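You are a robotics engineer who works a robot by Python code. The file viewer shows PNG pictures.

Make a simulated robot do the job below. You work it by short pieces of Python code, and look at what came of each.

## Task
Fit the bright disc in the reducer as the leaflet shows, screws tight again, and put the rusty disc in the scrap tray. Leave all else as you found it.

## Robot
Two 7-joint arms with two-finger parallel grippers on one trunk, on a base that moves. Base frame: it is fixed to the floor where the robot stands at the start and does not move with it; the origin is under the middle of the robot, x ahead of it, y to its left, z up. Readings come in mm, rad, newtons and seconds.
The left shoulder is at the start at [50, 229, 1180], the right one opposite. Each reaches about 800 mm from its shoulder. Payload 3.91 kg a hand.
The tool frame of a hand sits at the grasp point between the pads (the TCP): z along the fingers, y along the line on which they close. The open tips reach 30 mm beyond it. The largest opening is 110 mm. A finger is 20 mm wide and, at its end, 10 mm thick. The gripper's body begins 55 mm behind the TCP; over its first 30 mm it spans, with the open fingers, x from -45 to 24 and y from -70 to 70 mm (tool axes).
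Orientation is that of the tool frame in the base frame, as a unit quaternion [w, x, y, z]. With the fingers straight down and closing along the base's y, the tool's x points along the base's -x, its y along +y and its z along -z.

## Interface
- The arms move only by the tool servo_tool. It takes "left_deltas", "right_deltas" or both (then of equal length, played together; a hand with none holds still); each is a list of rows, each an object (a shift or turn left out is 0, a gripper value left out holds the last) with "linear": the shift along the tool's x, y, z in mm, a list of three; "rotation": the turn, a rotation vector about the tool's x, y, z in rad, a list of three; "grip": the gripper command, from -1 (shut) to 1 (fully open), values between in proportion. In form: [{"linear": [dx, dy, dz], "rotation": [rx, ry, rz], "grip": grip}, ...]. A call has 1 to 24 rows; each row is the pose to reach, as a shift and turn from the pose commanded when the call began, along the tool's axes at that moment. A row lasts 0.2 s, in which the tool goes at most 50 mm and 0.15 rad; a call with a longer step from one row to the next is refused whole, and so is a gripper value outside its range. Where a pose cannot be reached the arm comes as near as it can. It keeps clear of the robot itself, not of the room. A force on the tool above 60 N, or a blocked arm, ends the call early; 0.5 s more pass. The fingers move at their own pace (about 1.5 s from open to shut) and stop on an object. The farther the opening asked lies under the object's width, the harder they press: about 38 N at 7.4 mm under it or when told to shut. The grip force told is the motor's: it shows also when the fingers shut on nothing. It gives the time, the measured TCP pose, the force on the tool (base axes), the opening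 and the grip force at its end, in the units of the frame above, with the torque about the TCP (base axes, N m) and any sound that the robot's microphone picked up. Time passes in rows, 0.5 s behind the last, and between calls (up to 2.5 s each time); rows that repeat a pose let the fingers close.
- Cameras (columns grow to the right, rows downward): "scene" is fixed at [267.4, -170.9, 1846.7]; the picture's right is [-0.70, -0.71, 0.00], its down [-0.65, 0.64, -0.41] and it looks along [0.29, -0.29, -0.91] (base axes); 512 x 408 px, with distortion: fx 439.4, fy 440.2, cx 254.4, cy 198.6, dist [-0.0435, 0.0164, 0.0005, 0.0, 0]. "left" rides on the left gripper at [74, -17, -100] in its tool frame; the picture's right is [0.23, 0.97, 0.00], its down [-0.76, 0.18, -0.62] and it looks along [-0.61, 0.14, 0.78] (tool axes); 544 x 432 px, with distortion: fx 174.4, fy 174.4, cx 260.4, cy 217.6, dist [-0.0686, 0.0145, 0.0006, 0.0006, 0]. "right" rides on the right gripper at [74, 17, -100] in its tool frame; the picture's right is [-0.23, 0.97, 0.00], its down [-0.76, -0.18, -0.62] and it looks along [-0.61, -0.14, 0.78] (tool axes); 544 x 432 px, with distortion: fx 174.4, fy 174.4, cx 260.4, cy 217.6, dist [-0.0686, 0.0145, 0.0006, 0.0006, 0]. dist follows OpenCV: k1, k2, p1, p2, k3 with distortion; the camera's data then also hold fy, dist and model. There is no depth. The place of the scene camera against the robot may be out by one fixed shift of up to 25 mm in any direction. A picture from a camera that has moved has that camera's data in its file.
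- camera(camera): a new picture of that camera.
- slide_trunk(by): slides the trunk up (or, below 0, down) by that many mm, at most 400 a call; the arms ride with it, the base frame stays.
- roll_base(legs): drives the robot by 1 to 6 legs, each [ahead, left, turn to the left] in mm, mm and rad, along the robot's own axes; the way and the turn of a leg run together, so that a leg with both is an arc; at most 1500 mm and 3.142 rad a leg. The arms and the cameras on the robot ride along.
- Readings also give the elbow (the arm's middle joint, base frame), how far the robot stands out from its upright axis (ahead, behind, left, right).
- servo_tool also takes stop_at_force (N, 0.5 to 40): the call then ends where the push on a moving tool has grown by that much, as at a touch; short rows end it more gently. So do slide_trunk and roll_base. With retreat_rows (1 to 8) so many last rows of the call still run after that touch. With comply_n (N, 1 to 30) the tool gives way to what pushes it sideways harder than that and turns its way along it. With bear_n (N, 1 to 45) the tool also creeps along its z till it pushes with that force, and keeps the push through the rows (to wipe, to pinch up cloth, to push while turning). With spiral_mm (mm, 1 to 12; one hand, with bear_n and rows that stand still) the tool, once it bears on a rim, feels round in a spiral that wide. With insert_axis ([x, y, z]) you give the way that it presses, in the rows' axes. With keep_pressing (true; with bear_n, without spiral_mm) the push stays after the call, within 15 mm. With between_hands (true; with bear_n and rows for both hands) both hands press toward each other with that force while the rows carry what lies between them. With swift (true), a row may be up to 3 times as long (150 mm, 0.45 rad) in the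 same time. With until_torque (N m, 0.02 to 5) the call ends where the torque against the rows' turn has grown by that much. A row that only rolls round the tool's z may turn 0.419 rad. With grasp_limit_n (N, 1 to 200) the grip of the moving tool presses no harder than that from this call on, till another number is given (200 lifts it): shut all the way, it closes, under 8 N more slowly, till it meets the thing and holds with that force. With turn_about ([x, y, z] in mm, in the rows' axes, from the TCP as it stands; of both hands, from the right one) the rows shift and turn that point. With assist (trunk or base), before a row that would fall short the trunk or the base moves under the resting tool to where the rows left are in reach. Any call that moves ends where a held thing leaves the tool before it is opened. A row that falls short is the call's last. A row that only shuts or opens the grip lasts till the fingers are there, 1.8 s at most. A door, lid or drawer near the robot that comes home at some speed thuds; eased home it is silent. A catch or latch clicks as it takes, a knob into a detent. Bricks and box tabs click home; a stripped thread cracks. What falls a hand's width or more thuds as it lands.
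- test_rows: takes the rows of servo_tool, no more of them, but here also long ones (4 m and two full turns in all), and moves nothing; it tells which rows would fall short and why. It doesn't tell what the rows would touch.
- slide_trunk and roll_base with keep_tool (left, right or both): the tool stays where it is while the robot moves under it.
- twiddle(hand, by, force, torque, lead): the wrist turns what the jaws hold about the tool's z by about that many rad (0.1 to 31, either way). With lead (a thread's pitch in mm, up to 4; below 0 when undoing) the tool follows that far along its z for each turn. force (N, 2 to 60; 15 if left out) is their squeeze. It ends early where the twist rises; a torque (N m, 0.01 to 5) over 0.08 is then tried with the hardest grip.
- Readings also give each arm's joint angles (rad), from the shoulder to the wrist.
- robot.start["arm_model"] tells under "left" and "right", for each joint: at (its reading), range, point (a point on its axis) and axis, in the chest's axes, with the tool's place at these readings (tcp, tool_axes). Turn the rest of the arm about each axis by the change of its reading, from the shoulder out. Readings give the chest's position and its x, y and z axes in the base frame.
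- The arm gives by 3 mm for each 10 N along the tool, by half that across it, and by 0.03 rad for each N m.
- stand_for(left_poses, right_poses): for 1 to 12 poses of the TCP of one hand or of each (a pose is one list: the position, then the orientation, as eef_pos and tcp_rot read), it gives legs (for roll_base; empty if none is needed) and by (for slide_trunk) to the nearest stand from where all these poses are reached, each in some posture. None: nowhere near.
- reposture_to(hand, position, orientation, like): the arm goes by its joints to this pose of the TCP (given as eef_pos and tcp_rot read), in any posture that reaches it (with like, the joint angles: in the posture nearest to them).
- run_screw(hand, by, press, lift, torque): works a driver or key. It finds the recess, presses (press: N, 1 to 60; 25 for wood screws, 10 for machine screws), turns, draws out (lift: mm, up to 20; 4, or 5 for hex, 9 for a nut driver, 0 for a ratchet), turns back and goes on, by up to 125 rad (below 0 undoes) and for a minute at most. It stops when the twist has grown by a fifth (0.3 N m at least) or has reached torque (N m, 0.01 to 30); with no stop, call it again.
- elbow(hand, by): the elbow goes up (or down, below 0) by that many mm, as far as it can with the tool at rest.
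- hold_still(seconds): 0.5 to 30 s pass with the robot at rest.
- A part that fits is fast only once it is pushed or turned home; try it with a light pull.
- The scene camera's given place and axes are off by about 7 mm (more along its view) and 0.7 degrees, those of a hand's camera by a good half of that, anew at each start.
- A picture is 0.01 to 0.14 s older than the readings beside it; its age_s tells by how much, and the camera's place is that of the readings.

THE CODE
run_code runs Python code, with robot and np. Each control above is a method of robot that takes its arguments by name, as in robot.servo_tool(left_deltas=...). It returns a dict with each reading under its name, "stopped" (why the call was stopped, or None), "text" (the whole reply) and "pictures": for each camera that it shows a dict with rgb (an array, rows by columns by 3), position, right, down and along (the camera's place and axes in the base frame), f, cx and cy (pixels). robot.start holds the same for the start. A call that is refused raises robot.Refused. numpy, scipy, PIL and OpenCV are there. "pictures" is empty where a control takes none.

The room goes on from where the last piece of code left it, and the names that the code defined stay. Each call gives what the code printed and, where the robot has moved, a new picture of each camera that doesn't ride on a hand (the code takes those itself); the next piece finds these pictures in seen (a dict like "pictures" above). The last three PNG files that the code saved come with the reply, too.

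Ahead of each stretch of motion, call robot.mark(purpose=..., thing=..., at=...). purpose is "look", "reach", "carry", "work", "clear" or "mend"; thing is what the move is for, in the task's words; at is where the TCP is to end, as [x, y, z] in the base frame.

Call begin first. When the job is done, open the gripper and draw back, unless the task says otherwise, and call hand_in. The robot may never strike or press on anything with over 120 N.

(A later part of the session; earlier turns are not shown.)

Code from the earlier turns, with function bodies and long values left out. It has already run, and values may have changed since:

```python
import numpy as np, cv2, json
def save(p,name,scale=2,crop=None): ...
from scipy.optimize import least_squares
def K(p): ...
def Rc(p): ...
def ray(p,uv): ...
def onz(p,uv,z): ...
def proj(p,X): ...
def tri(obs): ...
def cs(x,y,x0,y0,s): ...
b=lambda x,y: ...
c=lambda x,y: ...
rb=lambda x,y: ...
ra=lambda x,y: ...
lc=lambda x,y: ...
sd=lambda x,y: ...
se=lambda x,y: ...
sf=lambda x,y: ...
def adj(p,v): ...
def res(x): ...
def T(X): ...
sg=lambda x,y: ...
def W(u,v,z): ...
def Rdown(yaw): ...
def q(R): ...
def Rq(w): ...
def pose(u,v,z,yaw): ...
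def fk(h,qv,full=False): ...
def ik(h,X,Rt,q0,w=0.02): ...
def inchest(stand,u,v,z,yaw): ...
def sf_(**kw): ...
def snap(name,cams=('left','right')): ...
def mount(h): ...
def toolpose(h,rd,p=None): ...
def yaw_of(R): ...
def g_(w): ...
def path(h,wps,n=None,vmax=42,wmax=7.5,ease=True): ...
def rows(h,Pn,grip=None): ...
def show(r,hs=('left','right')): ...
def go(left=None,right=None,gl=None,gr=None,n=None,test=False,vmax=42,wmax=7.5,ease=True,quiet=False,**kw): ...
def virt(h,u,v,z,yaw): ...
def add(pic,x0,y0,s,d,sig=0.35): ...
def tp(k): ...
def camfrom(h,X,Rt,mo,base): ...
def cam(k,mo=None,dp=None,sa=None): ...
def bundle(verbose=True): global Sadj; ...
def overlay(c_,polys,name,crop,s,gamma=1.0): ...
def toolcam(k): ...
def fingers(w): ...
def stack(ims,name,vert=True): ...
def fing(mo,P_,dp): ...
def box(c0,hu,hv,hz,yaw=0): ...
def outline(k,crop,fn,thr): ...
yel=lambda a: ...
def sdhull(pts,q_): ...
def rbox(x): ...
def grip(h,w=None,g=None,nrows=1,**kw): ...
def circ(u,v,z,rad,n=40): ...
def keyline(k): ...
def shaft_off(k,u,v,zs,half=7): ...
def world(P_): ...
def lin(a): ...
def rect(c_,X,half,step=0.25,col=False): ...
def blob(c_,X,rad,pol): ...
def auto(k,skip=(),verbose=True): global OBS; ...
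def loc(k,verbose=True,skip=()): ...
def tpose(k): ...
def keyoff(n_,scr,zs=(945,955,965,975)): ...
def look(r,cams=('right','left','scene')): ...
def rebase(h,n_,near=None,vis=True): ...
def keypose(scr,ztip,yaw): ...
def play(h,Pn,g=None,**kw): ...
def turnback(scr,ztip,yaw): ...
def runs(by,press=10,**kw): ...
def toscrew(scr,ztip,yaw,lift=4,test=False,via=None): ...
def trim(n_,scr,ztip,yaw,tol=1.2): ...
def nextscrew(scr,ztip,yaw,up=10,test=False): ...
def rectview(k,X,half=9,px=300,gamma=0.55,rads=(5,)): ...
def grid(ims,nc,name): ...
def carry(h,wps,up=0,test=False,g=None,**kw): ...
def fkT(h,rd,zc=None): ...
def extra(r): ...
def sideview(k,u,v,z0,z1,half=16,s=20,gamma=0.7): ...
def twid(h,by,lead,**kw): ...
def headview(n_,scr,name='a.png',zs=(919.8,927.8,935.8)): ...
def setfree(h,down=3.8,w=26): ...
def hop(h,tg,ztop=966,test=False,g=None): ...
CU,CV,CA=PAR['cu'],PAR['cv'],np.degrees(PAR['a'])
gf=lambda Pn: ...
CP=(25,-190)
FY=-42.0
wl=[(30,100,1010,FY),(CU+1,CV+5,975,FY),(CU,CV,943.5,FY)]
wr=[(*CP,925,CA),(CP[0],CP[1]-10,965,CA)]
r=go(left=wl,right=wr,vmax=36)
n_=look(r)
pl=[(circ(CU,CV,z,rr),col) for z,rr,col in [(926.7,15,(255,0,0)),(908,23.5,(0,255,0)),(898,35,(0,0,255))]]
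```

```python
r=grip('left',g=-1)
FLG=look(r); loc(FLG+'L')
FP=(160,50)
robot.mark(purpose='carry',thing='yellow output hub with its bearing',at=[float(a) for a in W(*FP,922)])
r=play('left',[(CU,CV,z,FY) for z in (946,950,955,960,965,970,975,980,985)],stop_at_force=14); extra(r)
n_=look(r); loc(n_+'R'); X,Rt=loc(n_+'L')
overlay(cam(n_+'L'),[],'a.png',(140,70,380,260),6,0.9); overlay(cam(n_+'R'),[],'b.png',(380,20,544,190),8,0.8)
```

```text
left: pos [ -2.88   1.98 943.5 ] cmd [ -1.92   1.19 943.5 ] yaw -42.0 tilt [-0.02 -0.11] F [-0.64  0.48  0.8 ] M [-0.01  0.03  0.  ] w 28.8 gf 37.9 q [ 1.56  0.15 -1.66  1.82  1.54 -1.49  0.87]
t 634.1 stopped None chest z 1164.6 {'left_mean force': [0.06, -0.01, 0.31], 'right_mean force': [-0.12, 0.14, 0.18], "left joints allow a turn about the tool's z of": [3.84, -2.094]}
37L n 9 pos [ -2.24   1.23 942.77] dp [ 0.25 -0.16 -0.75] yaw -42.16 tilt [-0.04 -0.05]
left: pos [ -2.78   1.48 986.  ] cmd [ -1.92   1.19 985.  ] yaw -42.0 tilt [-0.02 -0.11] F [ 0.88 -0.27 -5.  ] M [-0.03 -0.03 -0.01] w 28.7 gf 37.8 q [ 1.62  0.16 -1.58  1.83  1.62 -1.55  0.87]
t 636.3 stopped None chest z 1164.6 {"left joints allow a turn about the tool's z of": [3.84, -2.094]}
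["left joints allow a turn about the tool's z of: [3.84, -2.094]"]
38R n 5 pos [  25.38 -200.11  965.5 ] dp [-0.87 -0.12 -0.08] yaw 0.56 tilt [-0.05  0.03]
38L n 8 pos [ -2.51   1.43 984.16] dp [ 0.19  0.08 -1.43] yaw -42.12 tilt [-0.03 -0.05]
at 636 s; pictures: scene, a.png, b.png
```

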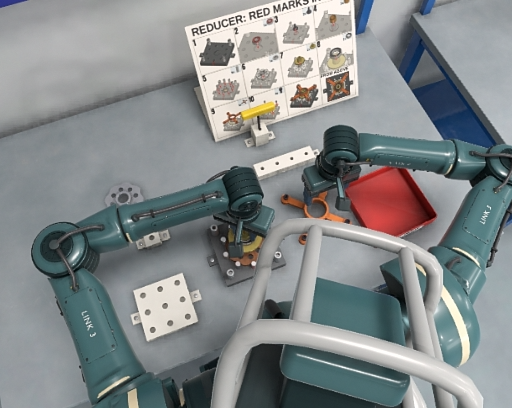

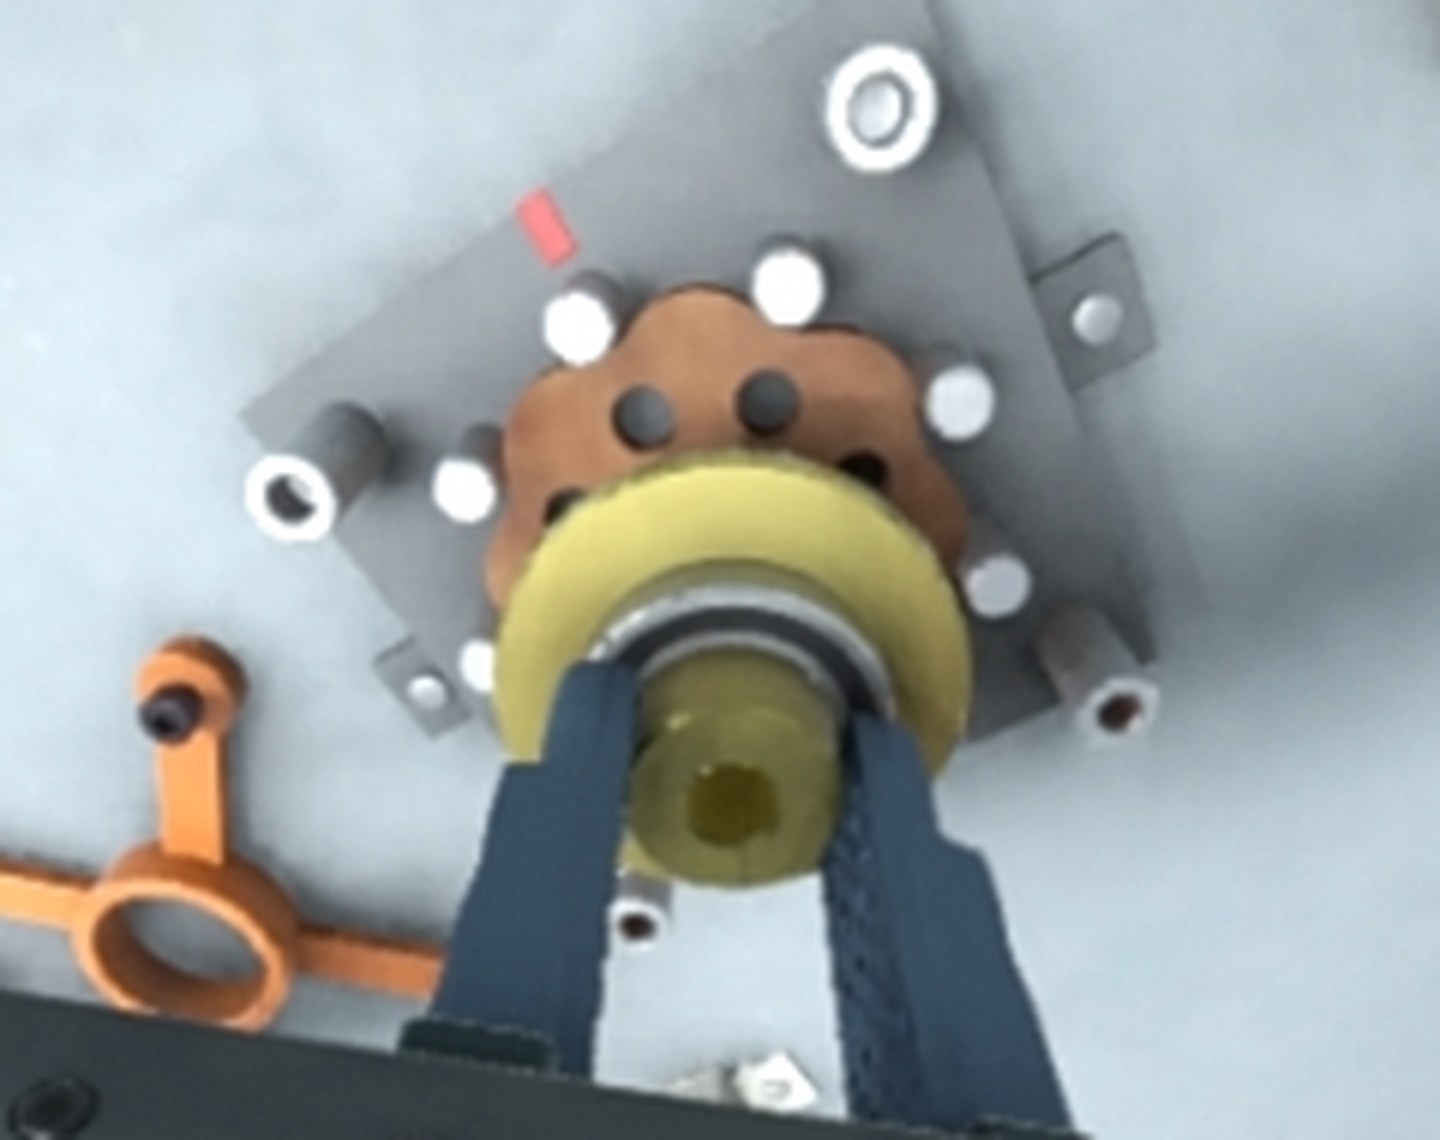

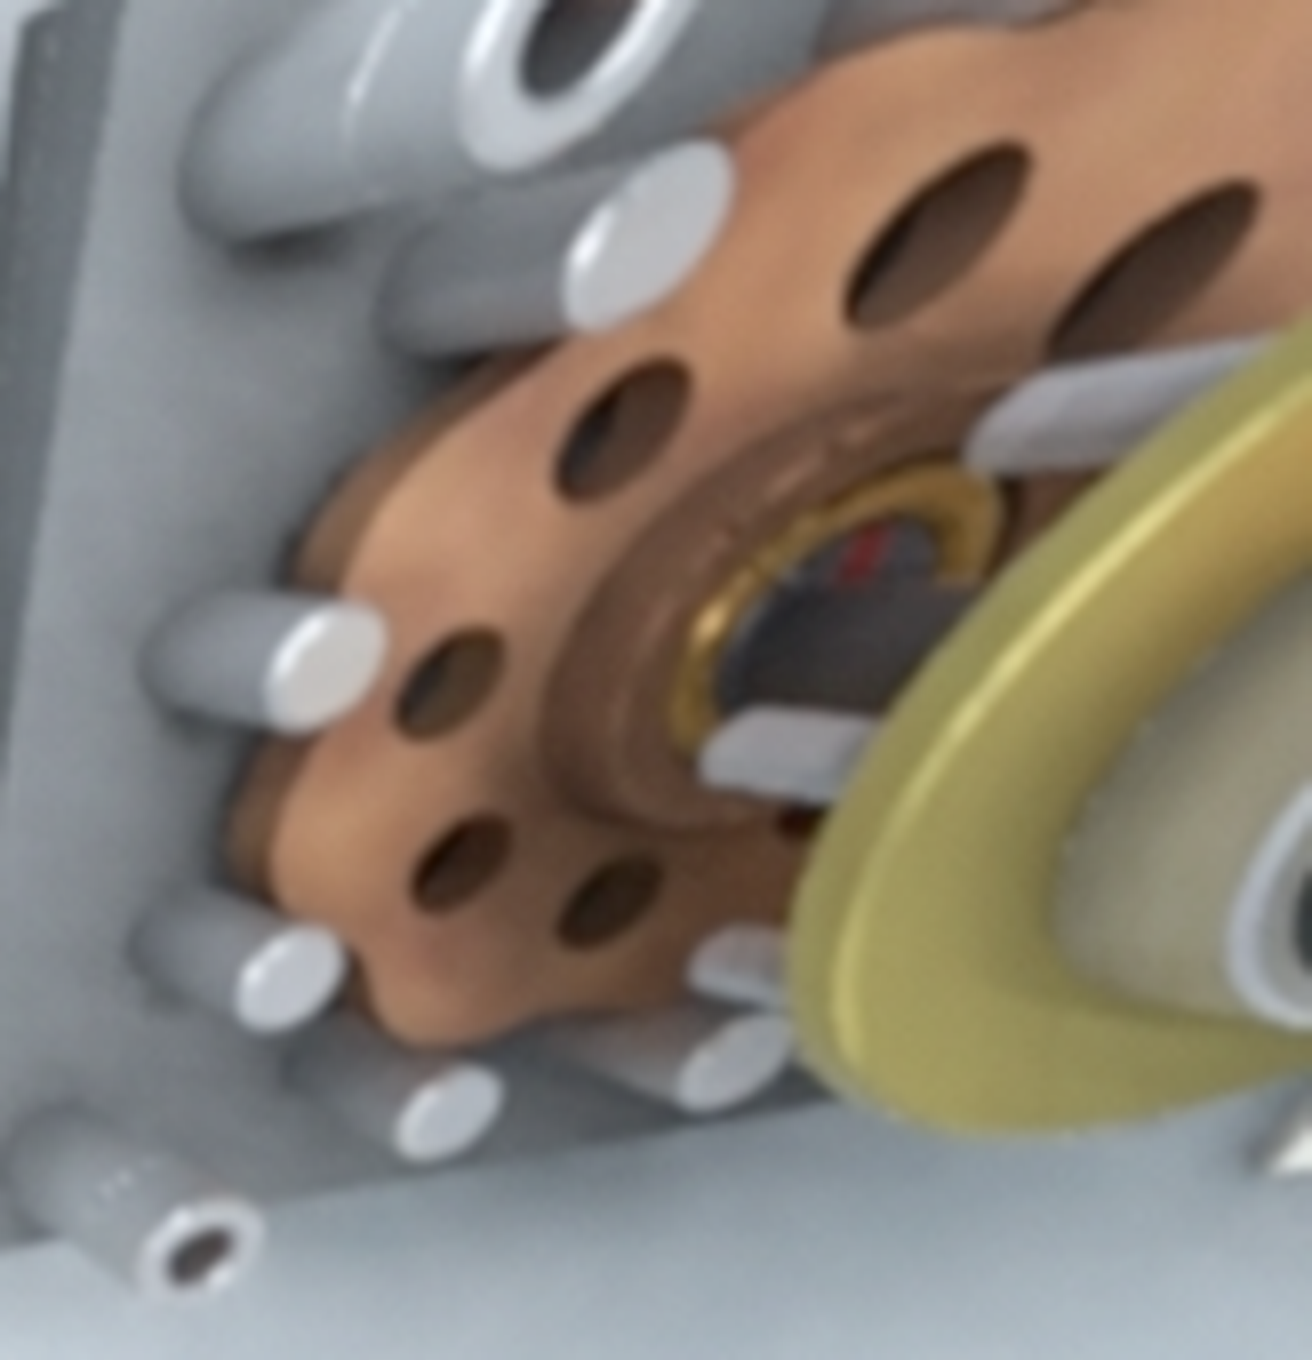

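```python
cR=cam(n_+'R'); cL=cam(n_+'L'); N38=n_
def fitcirc(obs,x0):
    # obs: (cam,uv,angle index); x=(cu,cv,z,radius,angle0)
    def f(x): return np.concatenate([proj(c_,W(x[0]+x[3]*np.cos(x[4]+np.radians(a)),x[1]+x[3]*np.sin(x[4]+np.radians(a)),x[2]))[0]-uv for c_,uv,a in obs])
    s=least_squares(f,x0); return s.x,np.sqrt(np.mean(s.fun**2))
rr_=lambda x,y: np.array(cs(x,y,380,20,8)); ll_=lambda x,y: np.array(cs(x,y,140,70,6))
ob=[(cR,rr_(937,235),225),(cR,rr_(624,430),270-45+0),(cR,rr_(450,684),270)]
for nm,uv in [('a',(1150,275)),('b',(937,235)),('c',(624,430)),('d',(450,684)),('e',(462,864)),('f',(610,901))]: print(nm,T(onz(cR,rr_(*uv),877)))
for nm,uv in [('a',(643,416)),('b',(768,402))]: print(nm,T(onz(cL,ll_(*uv),877)))
for z in (905,910,915,920): print(z,[T(onz(cR,rr_(*uv),z))[:2] for uv in [(1000,425),(730,752),(715,962)]])
```

```text
a [-25.42  29.6  877.  ]
b [-34.18   7.85 877.  ]
c [-24.75 -13.98 877.  ]
d [ -2.62 -23.12 877.  ]
e [ 19.41 -13.58 877.  ]
f [ 28.01   8.14 877.  ]
a [-33.92   0.26 877.  ]
b [-24.64  21.99 877.  ]
905 [array([-21.11,  -6.33]), array([  2.78, -14.86]), array([26.05, -4.92])]
910 [array([-22.01, -11.86]), array([  1.13, -20.13]), array([ 23.68, -10.5 ])]
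915 [array([-22.91, -17.4 ]), array([ -0.51, -25.4 ]), array([ 21.32, -16.08])]
920 [array([-23.82, -22.93]), array([ -2.15, -30.67]), array([ 18.95, -21.65])]
at 636 s; pictures: none, as the robot has not moved
```

```python
ob=[(cR,rr_(*uv),a) for uv,a in [((1150,275),135),((937,235),180),((624,430),225),((450,684),270),((462,864),315),((610,901),0)]]+[(cL,ll_(643,416),180),(cL,ll_(768,402),135)]
x,e=fitcirc(ob,[-4,1,882,30,0]); print(x,np.degrees(x[4]),e); RUST=x
wl=[(CU,CV,998,FY),(CU+25,CV+8,1004,FY),(135,43,990,FY),(*FP,955,FY),(*FP,926,FY)]
r=go(left=wl,vmax=34)
r=play('left',[(*FP,z,FY) for z in (922,919,917,915.5,914,912.5)],stop_at_force=6); extra(r)
n_=look(r); loc(n_+'R'); X,Rt=loc(n_+'L'); FLP=n_
overlay(cam(n_+'L'),[],'a.png',(140,70,380,260),6,0.9); overlay(cam(n_+'R'),[],'b.png',(380,20,544,260),6,0.8)
overlay(cam(n_+'S'),[],'c.png',(195,190,300,300),10)
```

```text
[ -4.63   1.56 883.35  30.11   0.01] 0.5249643994229773 0.16120630539022235
left: pos [161.34  50.01 923.9 ] cmd [160.  50. 926.] yaw -42.0 tilt [-0.02 -0.11] F [ 0.91  0.17 -4.3 ] M [-0.01 -0.02 -0.03] w 28.7 gf 37.9 q [ 1.52  0.13 -1.64  1.23  1.55 -1.48  0.29]
t 638.7 stopped None chest z 1161.7 {"left joints allow a turn about the tool's z of": [3.142, -2.618]}
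left: pos [160.08  49.9  915.5 ] cmd [160.   50.  912.5] yaw -42.0 tilt [-0.02 -0.11] F [-0.58  0.08  2.9 ] M [-0.1   0.06 -0.01] w 28.7 gf 38.1 q [ 1.5   0.13 -1.65  1.22  1.53 -1.46  0.28]
t 640.1 stopped None chest z 1162.6 {"left joints allow a turn about the tool's z of": [3.142, -2.618]}
["left joints allow a turn about the tool's z of: [3.142, -2.618]"]
39R n 3 pos [  25.18 -200.67  966.11] dp [-0.35 -0.16  0.3 ] yaw 0.58 tilt [-0.02  0.05]
39L n 2 pos [159.84  49.38 915.12] dp [ 0.16  0.62 -0.53] yaw -42.16 tilt [ 0.02 -0.02]
at 640 s; pictures: scene, a.png, b.png, c.png
```

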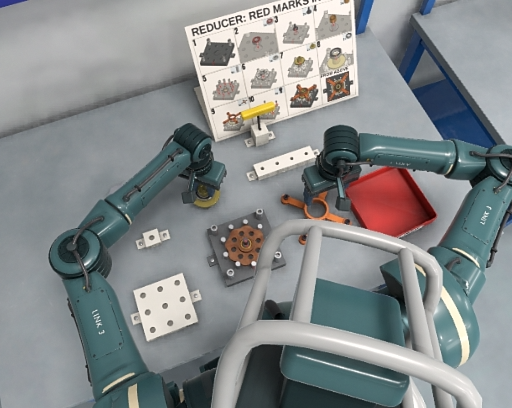

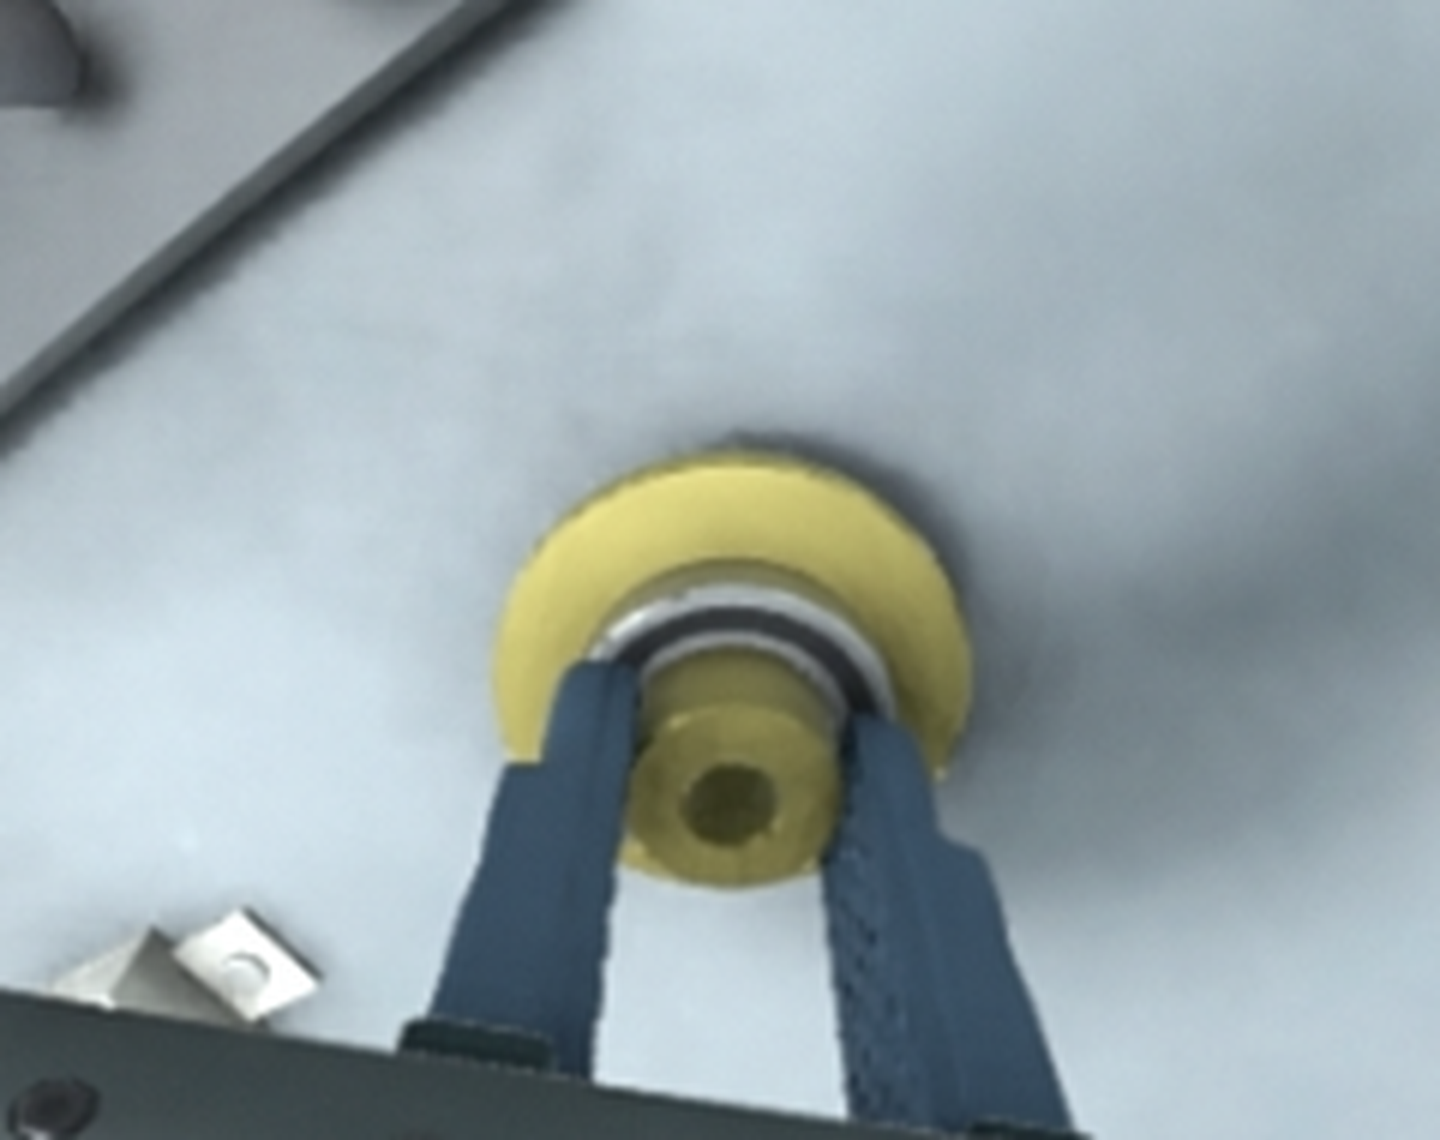

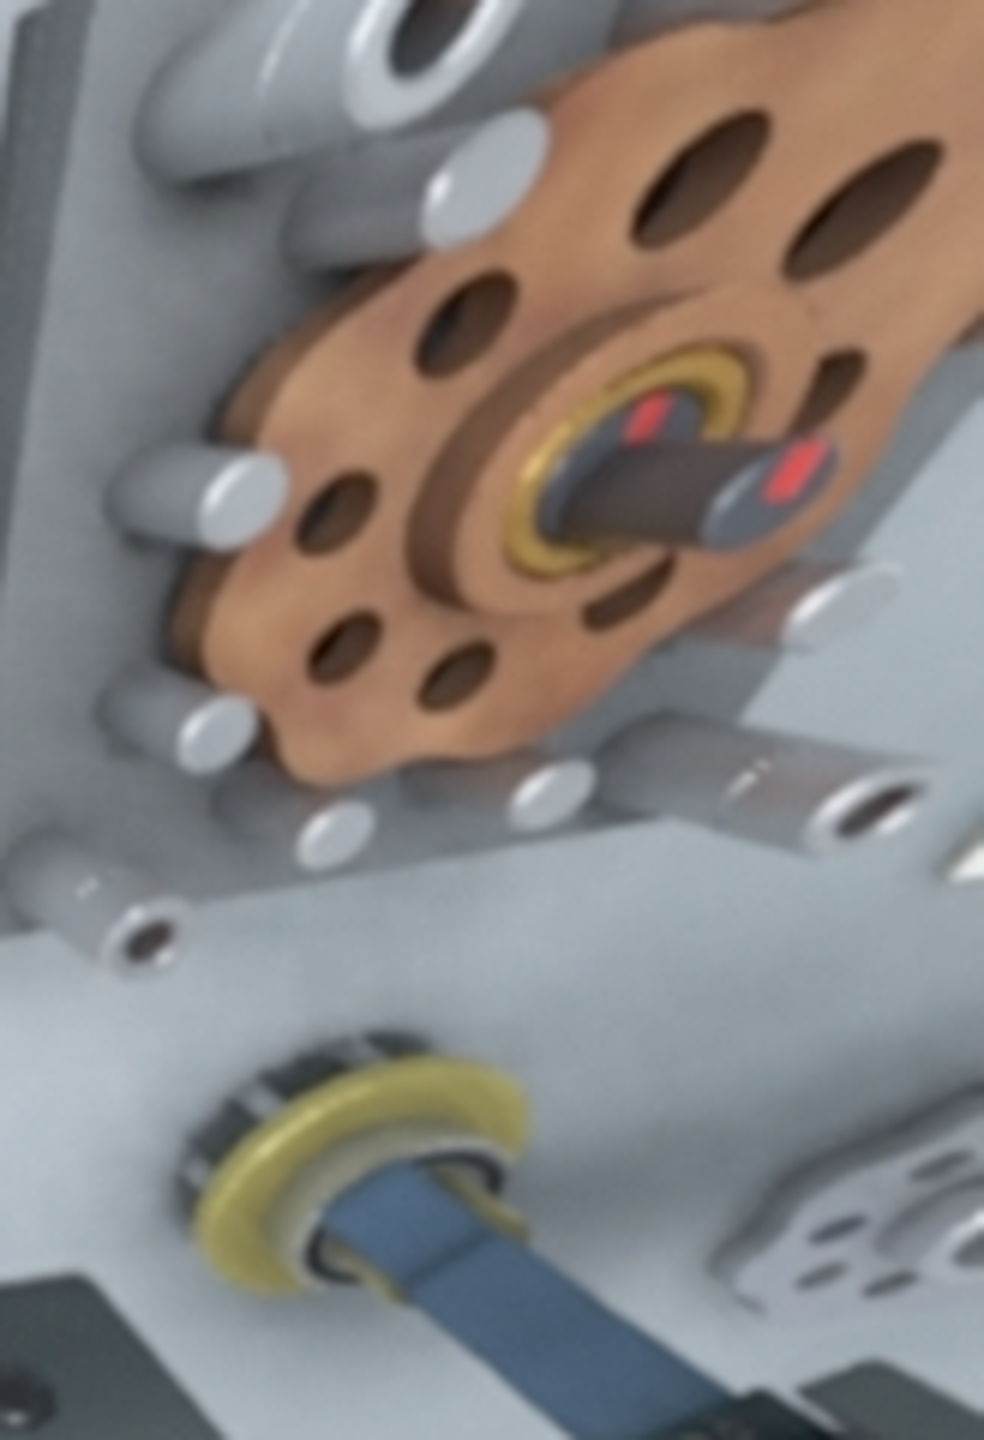

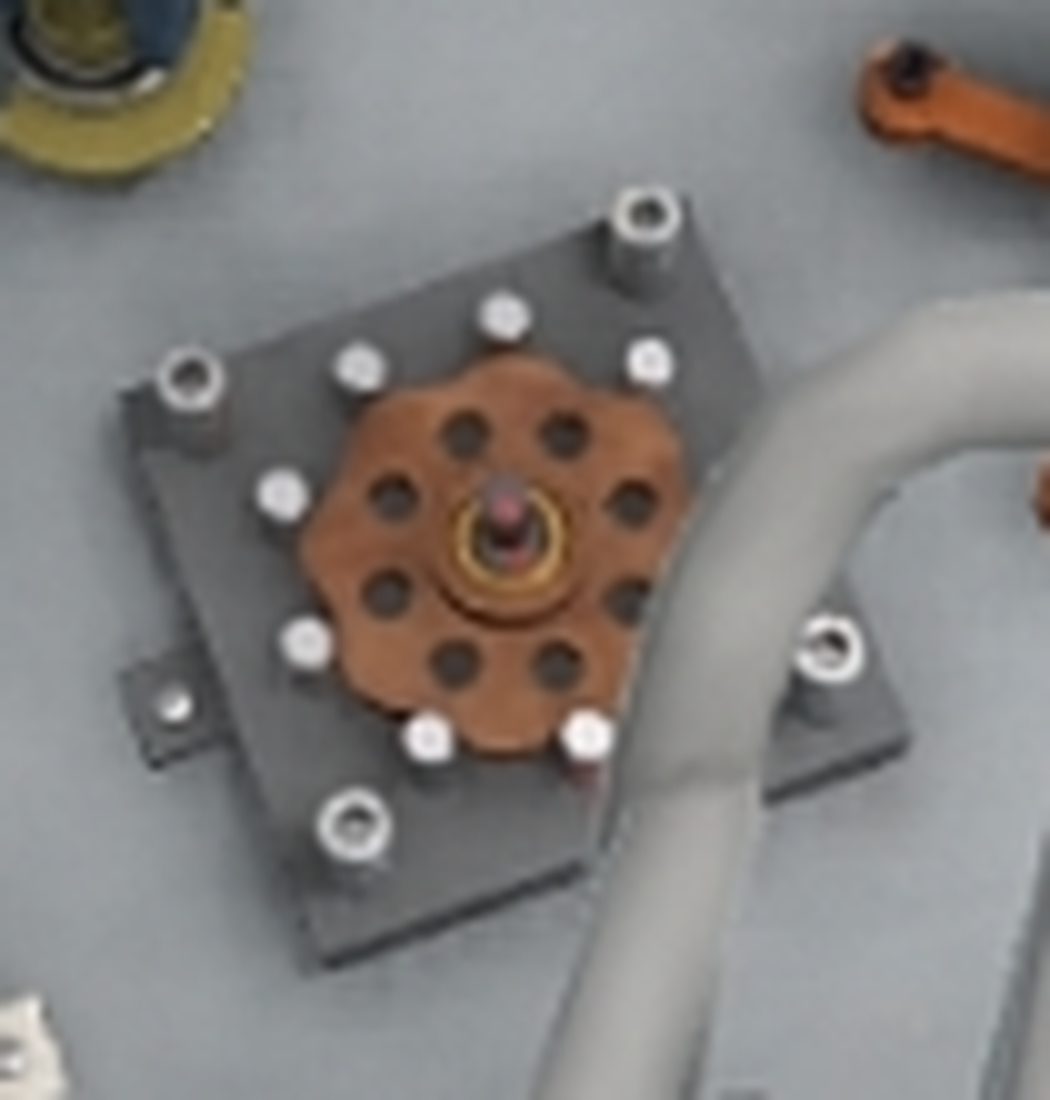

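```python
def holes_fit(ks,x0,rad=5.4,fixz=None,fixr=None,verbose=True):
    x=np.array(x0,float)
    for it in range(3):
        ob=[]
        for k in ks:
            c_=cam(k)
            for a in range(0,360,45):
                o=blob(c_,W(x[0]+x[3]*np.cos(x[4]+np.radians(a)),x[1]+x[3]*np.sin(x[4]+np.radians(a)),x[2]),rad,-1)
                if o: ob.append((c_,o[0],a,k))
        def f(y): return np.r_[np.concatenate([proj(c_,W(y[0]+y[3]*np.cos(y[4]+np.radians(a)),y[1]+y[3]*np.sin(y[4]+np.radians(a)),y[2]))[0]-uv for c_,uv,a,k in ob]),0 if fixz is None else (y[2]-fixz)*5,0 if fixr is None else (y[3]-fixr)*5]
        s=least_squares(f,x,loss='soft_l1',f_scale=0.3); x=s.x
    if verbose: print([(k,a) for _,_,a,k in ob],'\n',x[:4],'ang %.2f'%np.degrees(x[4]),'rms %.2f'%np.sqrt(np.mean(s.fun**2)))
    return x
hs=[T(onz(cam('0S'),sg(*uv),859)) for uv in [(362,274),(490,272),(569,353),(556,472),(452,559),(323,560),(243,473),(258,357)]]
c0=np.mean(hs,0); ang=[np.degrees(np.arctan2(h[1]-c0[1],h[0]-c0[0]))%45 for h in hs]; print(c0,np.round(ang,1))
BD=holes_fit(['0S','2L','19L','6R'],[c0[0],c0[1],859,30,np.radians(np.median(ang))])
RUST=holes_fit(['39S','39R','38L'],RUST)
pl=[(circ(RUST[0],RUST[1],z,rr),col) for z,rr,col in [(883.3,20,(255,0,0)),(890.3,20,(0,255,0)),(890.3,13,(0,0,255))]]+[circ(CU,CV,915,6)]
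pl2=[(circ(BD[0],BD[1],z,rr),col) for z,rr,col in [(BD[2],20,(255,0,0)),(BD[2]+7,20,(0,255,0)),(BD[2]+7,13,(0,0,255))]]
stack([overlay(cam('39R'),pl,None,(435,55,530,135),10),overlay(cam('2L'),pl2,None,(250,192,300,240),16)],'a.png',False)
```

```text
[219.6  241.36 859.  ] [2.1 1.9 2.7 2.6 1.8 2.5 1.7 2.7]
[('0S', 0), ('0S', 45), ('0S', 90), ('0S', 135), ('0S', 180), ('0S', 225), ('0S', 270), ('0S', 315), ('2L', 135), ('2L', 180), ('2L', 225), ('2L', 270), ('19L', 135), ('19L', 180), ('19L', 225), ('19L', 270), ('6R', 135), ('6R', 180), ('6R', 270)] 
 [220.91 241.77 856.08  29.86] ang 2.08 rms 0.07
[('39S', 0), ('39S', 45), ('39S', 135), ('39S', 180), ('39S', 270), ('39S', 315), ('39R', 0), ('39R', 135), ('39R', 180), ('39R', 225), ('39R', 270), ('39R', 315)] 
 [ -4.45   0.97 883.84  29.98] ang 0.50 rms 0.12
at 640 s; pictures: a.png
```

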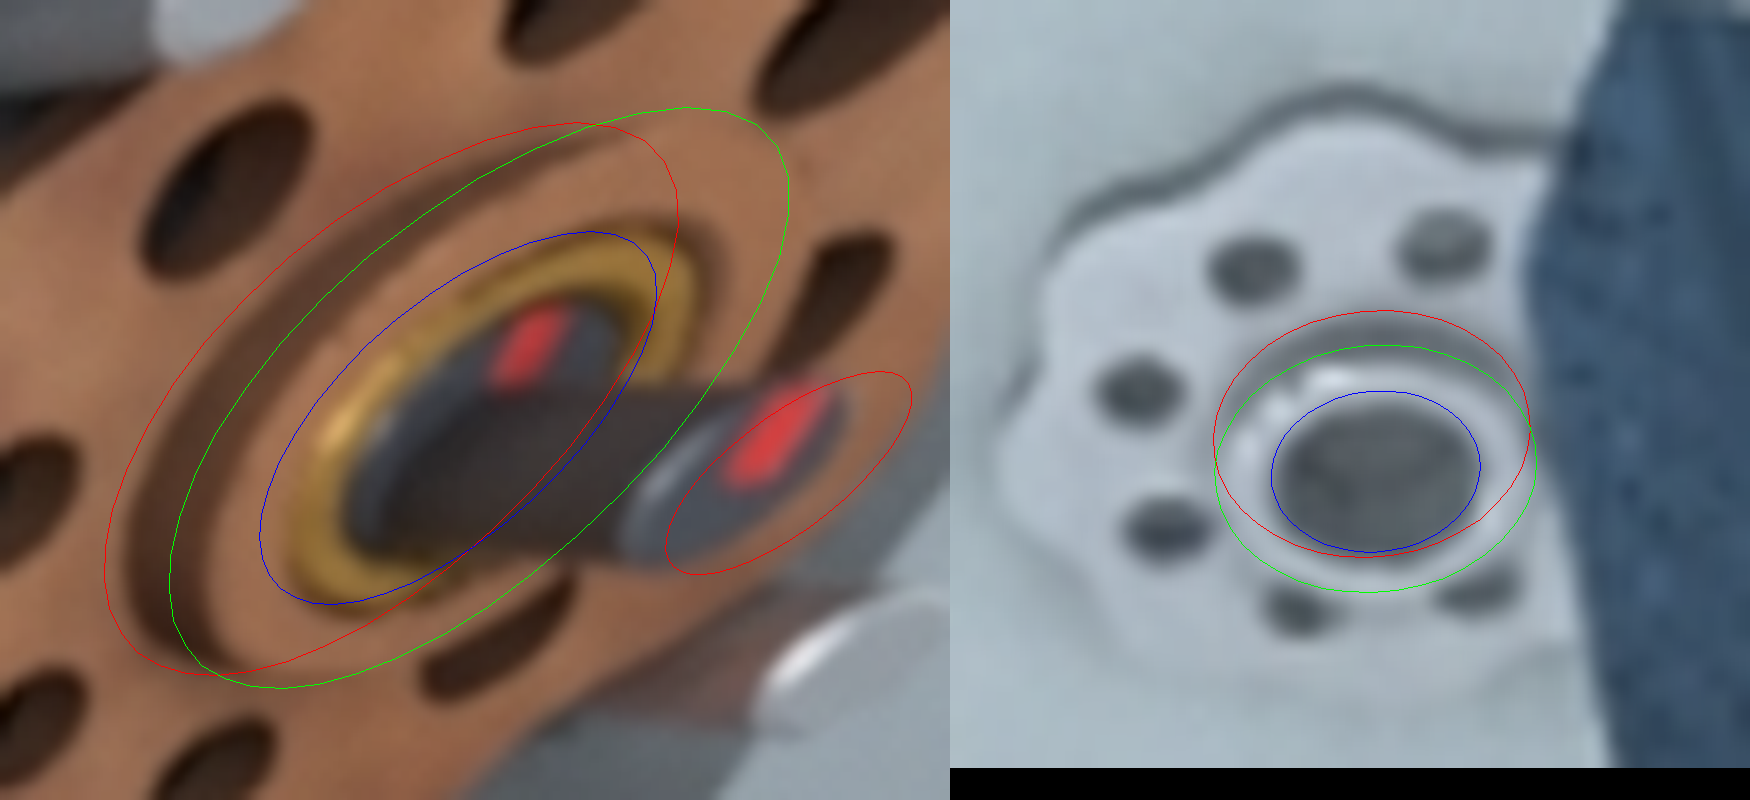

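```python
robot.mark(purpose='clear',thing='yellow output hub',at=[float(a) for a in W(*FP,950)])
r=grip('left',54)
RC=(-4.45,1.15)
wl=[(*FP,938,FY),(FP[0]+6,FP[1]+20,952,FY),(212,215,945,FY),(220.5,241.6,912,FY)]
wr=[(8,-80,965,CA),(RC[0],RC[1]-3,952,CA),(*RC,935,CA),(*RC,915.5,CA)]
go(left=wl,right=wr,test=True,vmax=34)
robot.mark(purpose='reach',thing='rusty disc (right hand); bright disc (left hand)',at=[float(a) for a in W(*RC,915.5)])
r=go(left=wl,right=wr,gr=g_(54),vmax=34)
n_=look(r); loc(n_+'R'); X,Rt=loc(n_+'L')
pl=[(circ(*RC,z,rr),col) for z,rr,col in [(883.6,19,(255,0,0)),(893,19,(0,255,0)),(893,13,(0,0,255))]]+[circ(CU,CV,912,6)]
pl2=[(circ(BD[0],BD[1],z,rr),col) for z,rr,col in [(858,19,(255,0,0)),(867.5,19,(0,255,0)),(867.5,13,(0,0,255))]]
overlay(cam(n_+'R'),pl,'a.png',(140,70,380,260),6,0.8); overlay(cam(n_+'L'),pl2,'b.png',(140,70,380,260),6,0.9)
```

```text
left: pos [160.17  49.94 915.6 ] cmd [160.   50.  912.5] yaw -42.0 tilt [-0.02 -0.11] F [ 0.85  0.8  -0.6 ] M [0.01 0.02 0.01] w 53.5 gf 0.1 q [ 1.5   0.13 -1.65  1.22  1.53 -1.46  0.28]
t 641.8 stopped None chest z 1162.5 {'left_mean force': [-0.07, -0.13, -0.6], 'right_mean force': [-0.09, 0.02, -0.02], "left joints allow a turn about the tool's z of": [3.142, -2.618]}
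9 every row is in reach
left: pos [221.44 241.06 911.4 ] cmd [220.5 241.6 912. ] yaw -42.0 tilt [-0.02 -0.11] F [-1.04 -0.12 -0.6 ] M [-0.04 -0.01  0.  ] w 53.5 gf 0.0 q [ 1.49  0.44 -1.62  1.08  1.55 -1.46 -0.17]
right: pos [ -4.59   1.89 916.2 ] cmd [ -4.45   1.15 915.5 ] yaw 0.4 tilt [-0.02  0.11] F [0.  0.  0.7] M [-0.03  0.01 -0.04] w 54.2 gf 0.1 q [ 1.31  0.43 -1.48  2.04 -1.79  1.66 -1.5 ]
t 644.0 stopped None chest z 1158.0 {"left joints allow a turn about the tool's z of": [2.793, -3.142], "right joints allow a turn about the tool's z of": [4.538, -1.396]}
40R n 8 pos [ -5.4    1.71 915.97] dp [-0.86  0.21  0.48] yaw 0.53 tilt [-0.07  0.  ]
40L n 4 pos [220.62 241.28 912.12] dp [-0.53  0.92  0.75] yaw -42.12 tilt [-0.06 -0.12]
at 644 s; pictures: scene, a.png, b.png
```

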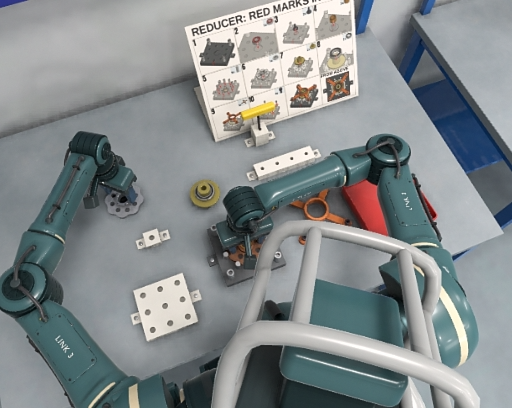

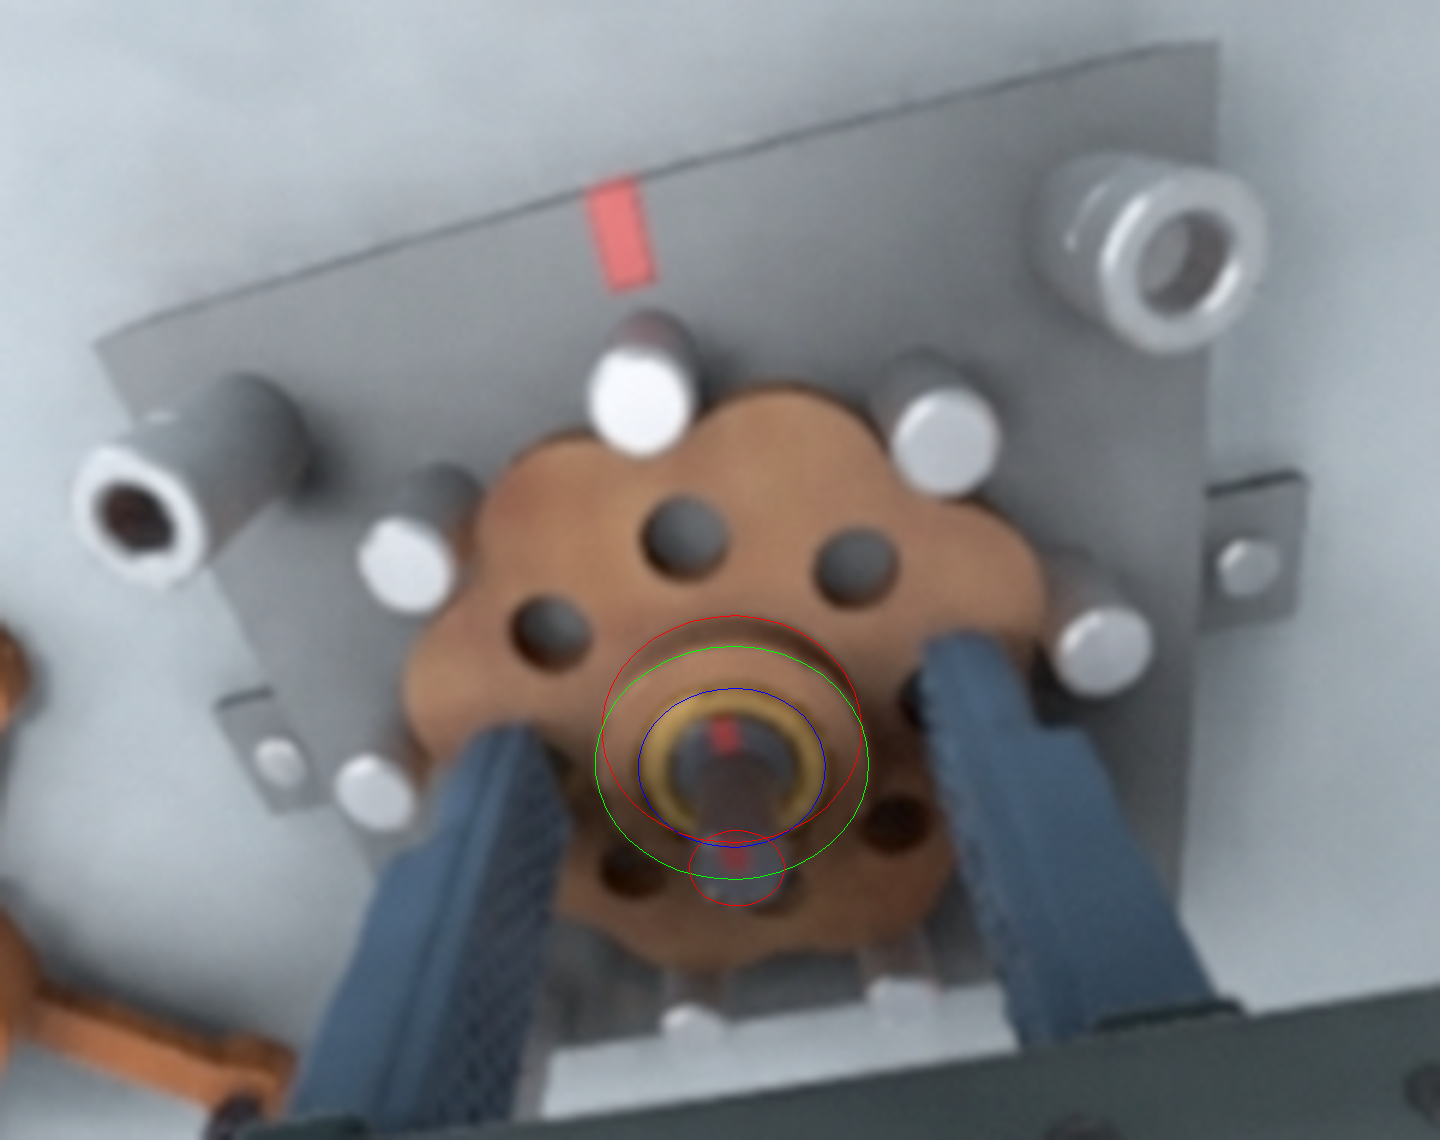

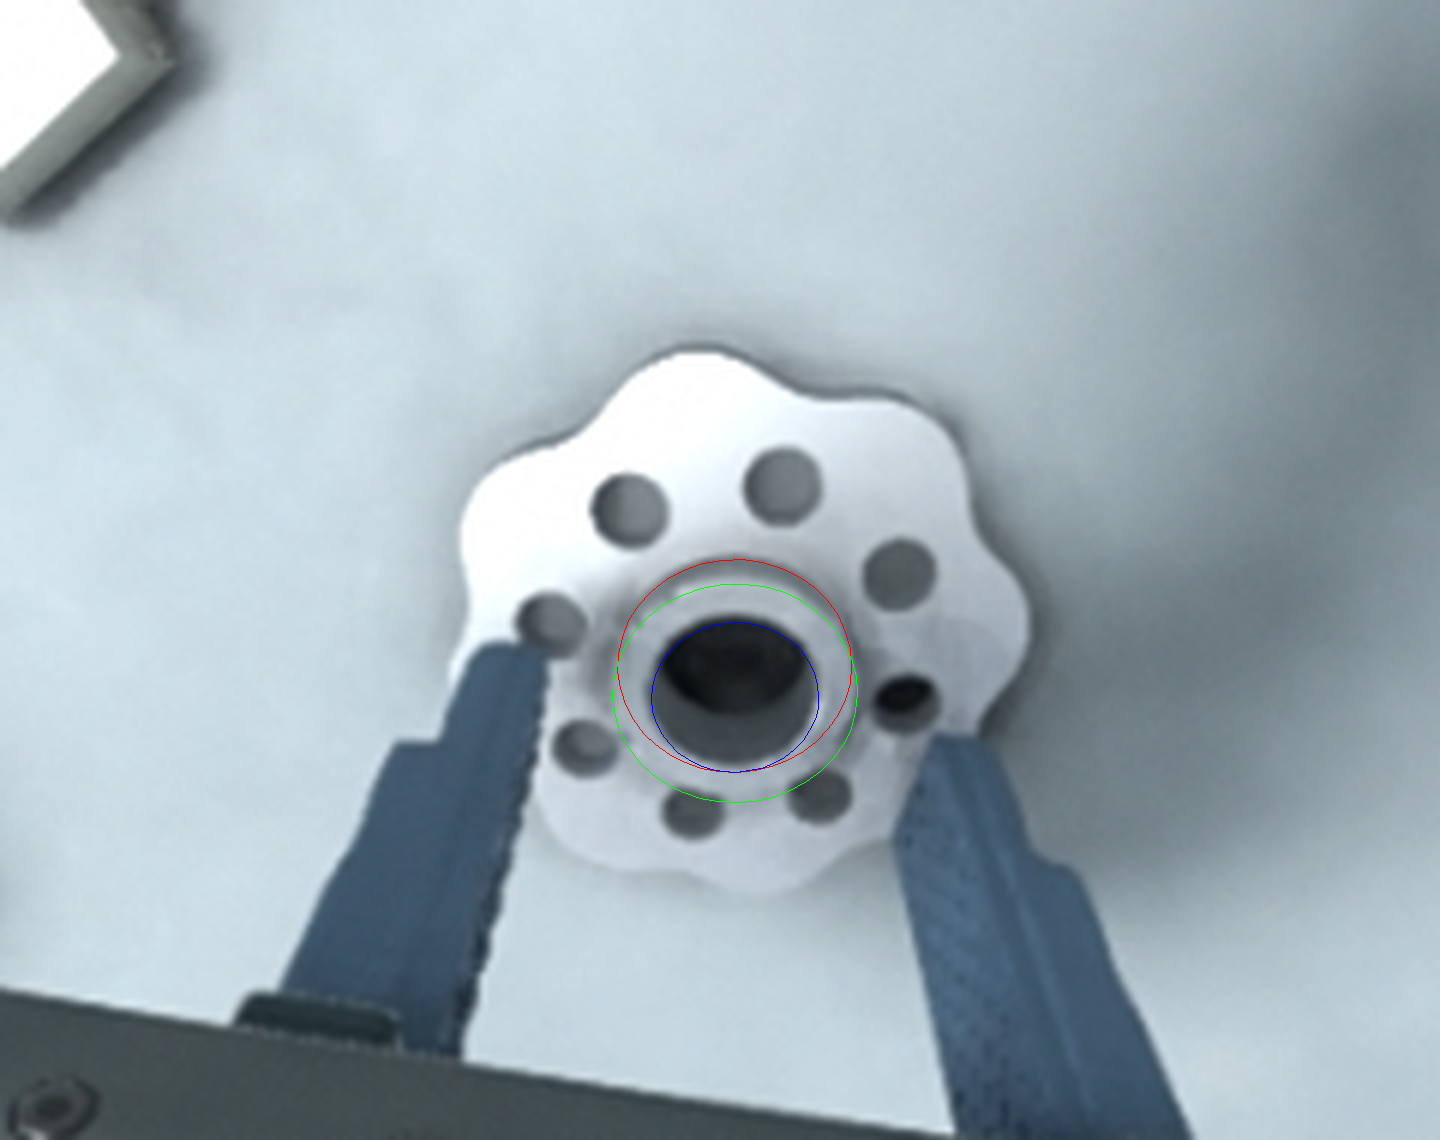

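```python
N40=n_
r=grip('right',g=-1)
RG=look(r,('right',)); loc(RG+'R')
TR=(-18,-362)
robot.mark(purpose='carry',thing='rusty disc to the scrap tray',at=[float(a) for a in W(*TR,895)])
r=play('right',[(*RC,z,CA) for z in (918,922,927,932,937,942,947,952,957)],stop_at_force=12); extra(r)
n_=look(r); loc(n_+'R'); loc(n_+'L')
overlay(cam(n_+'R'),[],'a.png',(140,70,380,260),6,0.8); overlay(cam(n_+'L'),[],'b.png',(0,0,544,300),3,0.9)
```

```text
right: pos [ -4.55   1.8  916.3 ] cmd [ -4.45   1.15 915.5 ] yaw 0.4 tilt [-0.02  0.11] F [-0.18 -0.08  0.4 ] M [ 0.03  0.03 -0.02] w 37.6 gf 37.6 q [ 1.31  0.43 -1.48  2.04 -1.79  1.66 -1.5 ]
t 644.7 stopped None chest z 1158.0 {'left_mean force': [0.04, -0.02, 0.23], 'right_mean force': [-0.1, 0.12, 0.41], "right joints allow a turn about the tool's z of": [4.538, -1.396]}
41R n 8 pos [ -5.26   1.49 916.13] dp [-0.8  -0.02  0.6 ] yaw 0.50 tilt [-0.05 -0.  ]
right: pos [ -5.03   0.39 958.4 ] cmd [ -4.45   1.15 957.  ] yaw 0.4 tilt [-0.02  0.11] F [ 0.07 -0.41 -3.7 ] M [-0.   -0.02 -0.01] w 37.6 gf 38.8 q [ 1.38  0.43 -1.41  2.05 -1.69  1.72 -1.48]
t 646.9 stopped None chest z 1158.0 {"right joints allow a turn about the tool's z of": [4.538, -1.396]}
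["right joints allow a turn about the tool's z of: [4.538, -1.396]"]
42R n 9 pos [ -4.88   0.54 956.92] dp [-0.99  0.42 -0.75] yaw 0.50 tilt [-0.04  0.03]
42L n 5 pos [220.57 241.19 911.4 ] dp [-0.26  1.06  0.25] yaw -42.13 tilt [-0.08 -0.07]
at 647 s; pictures: scene, a.png, b.png
```

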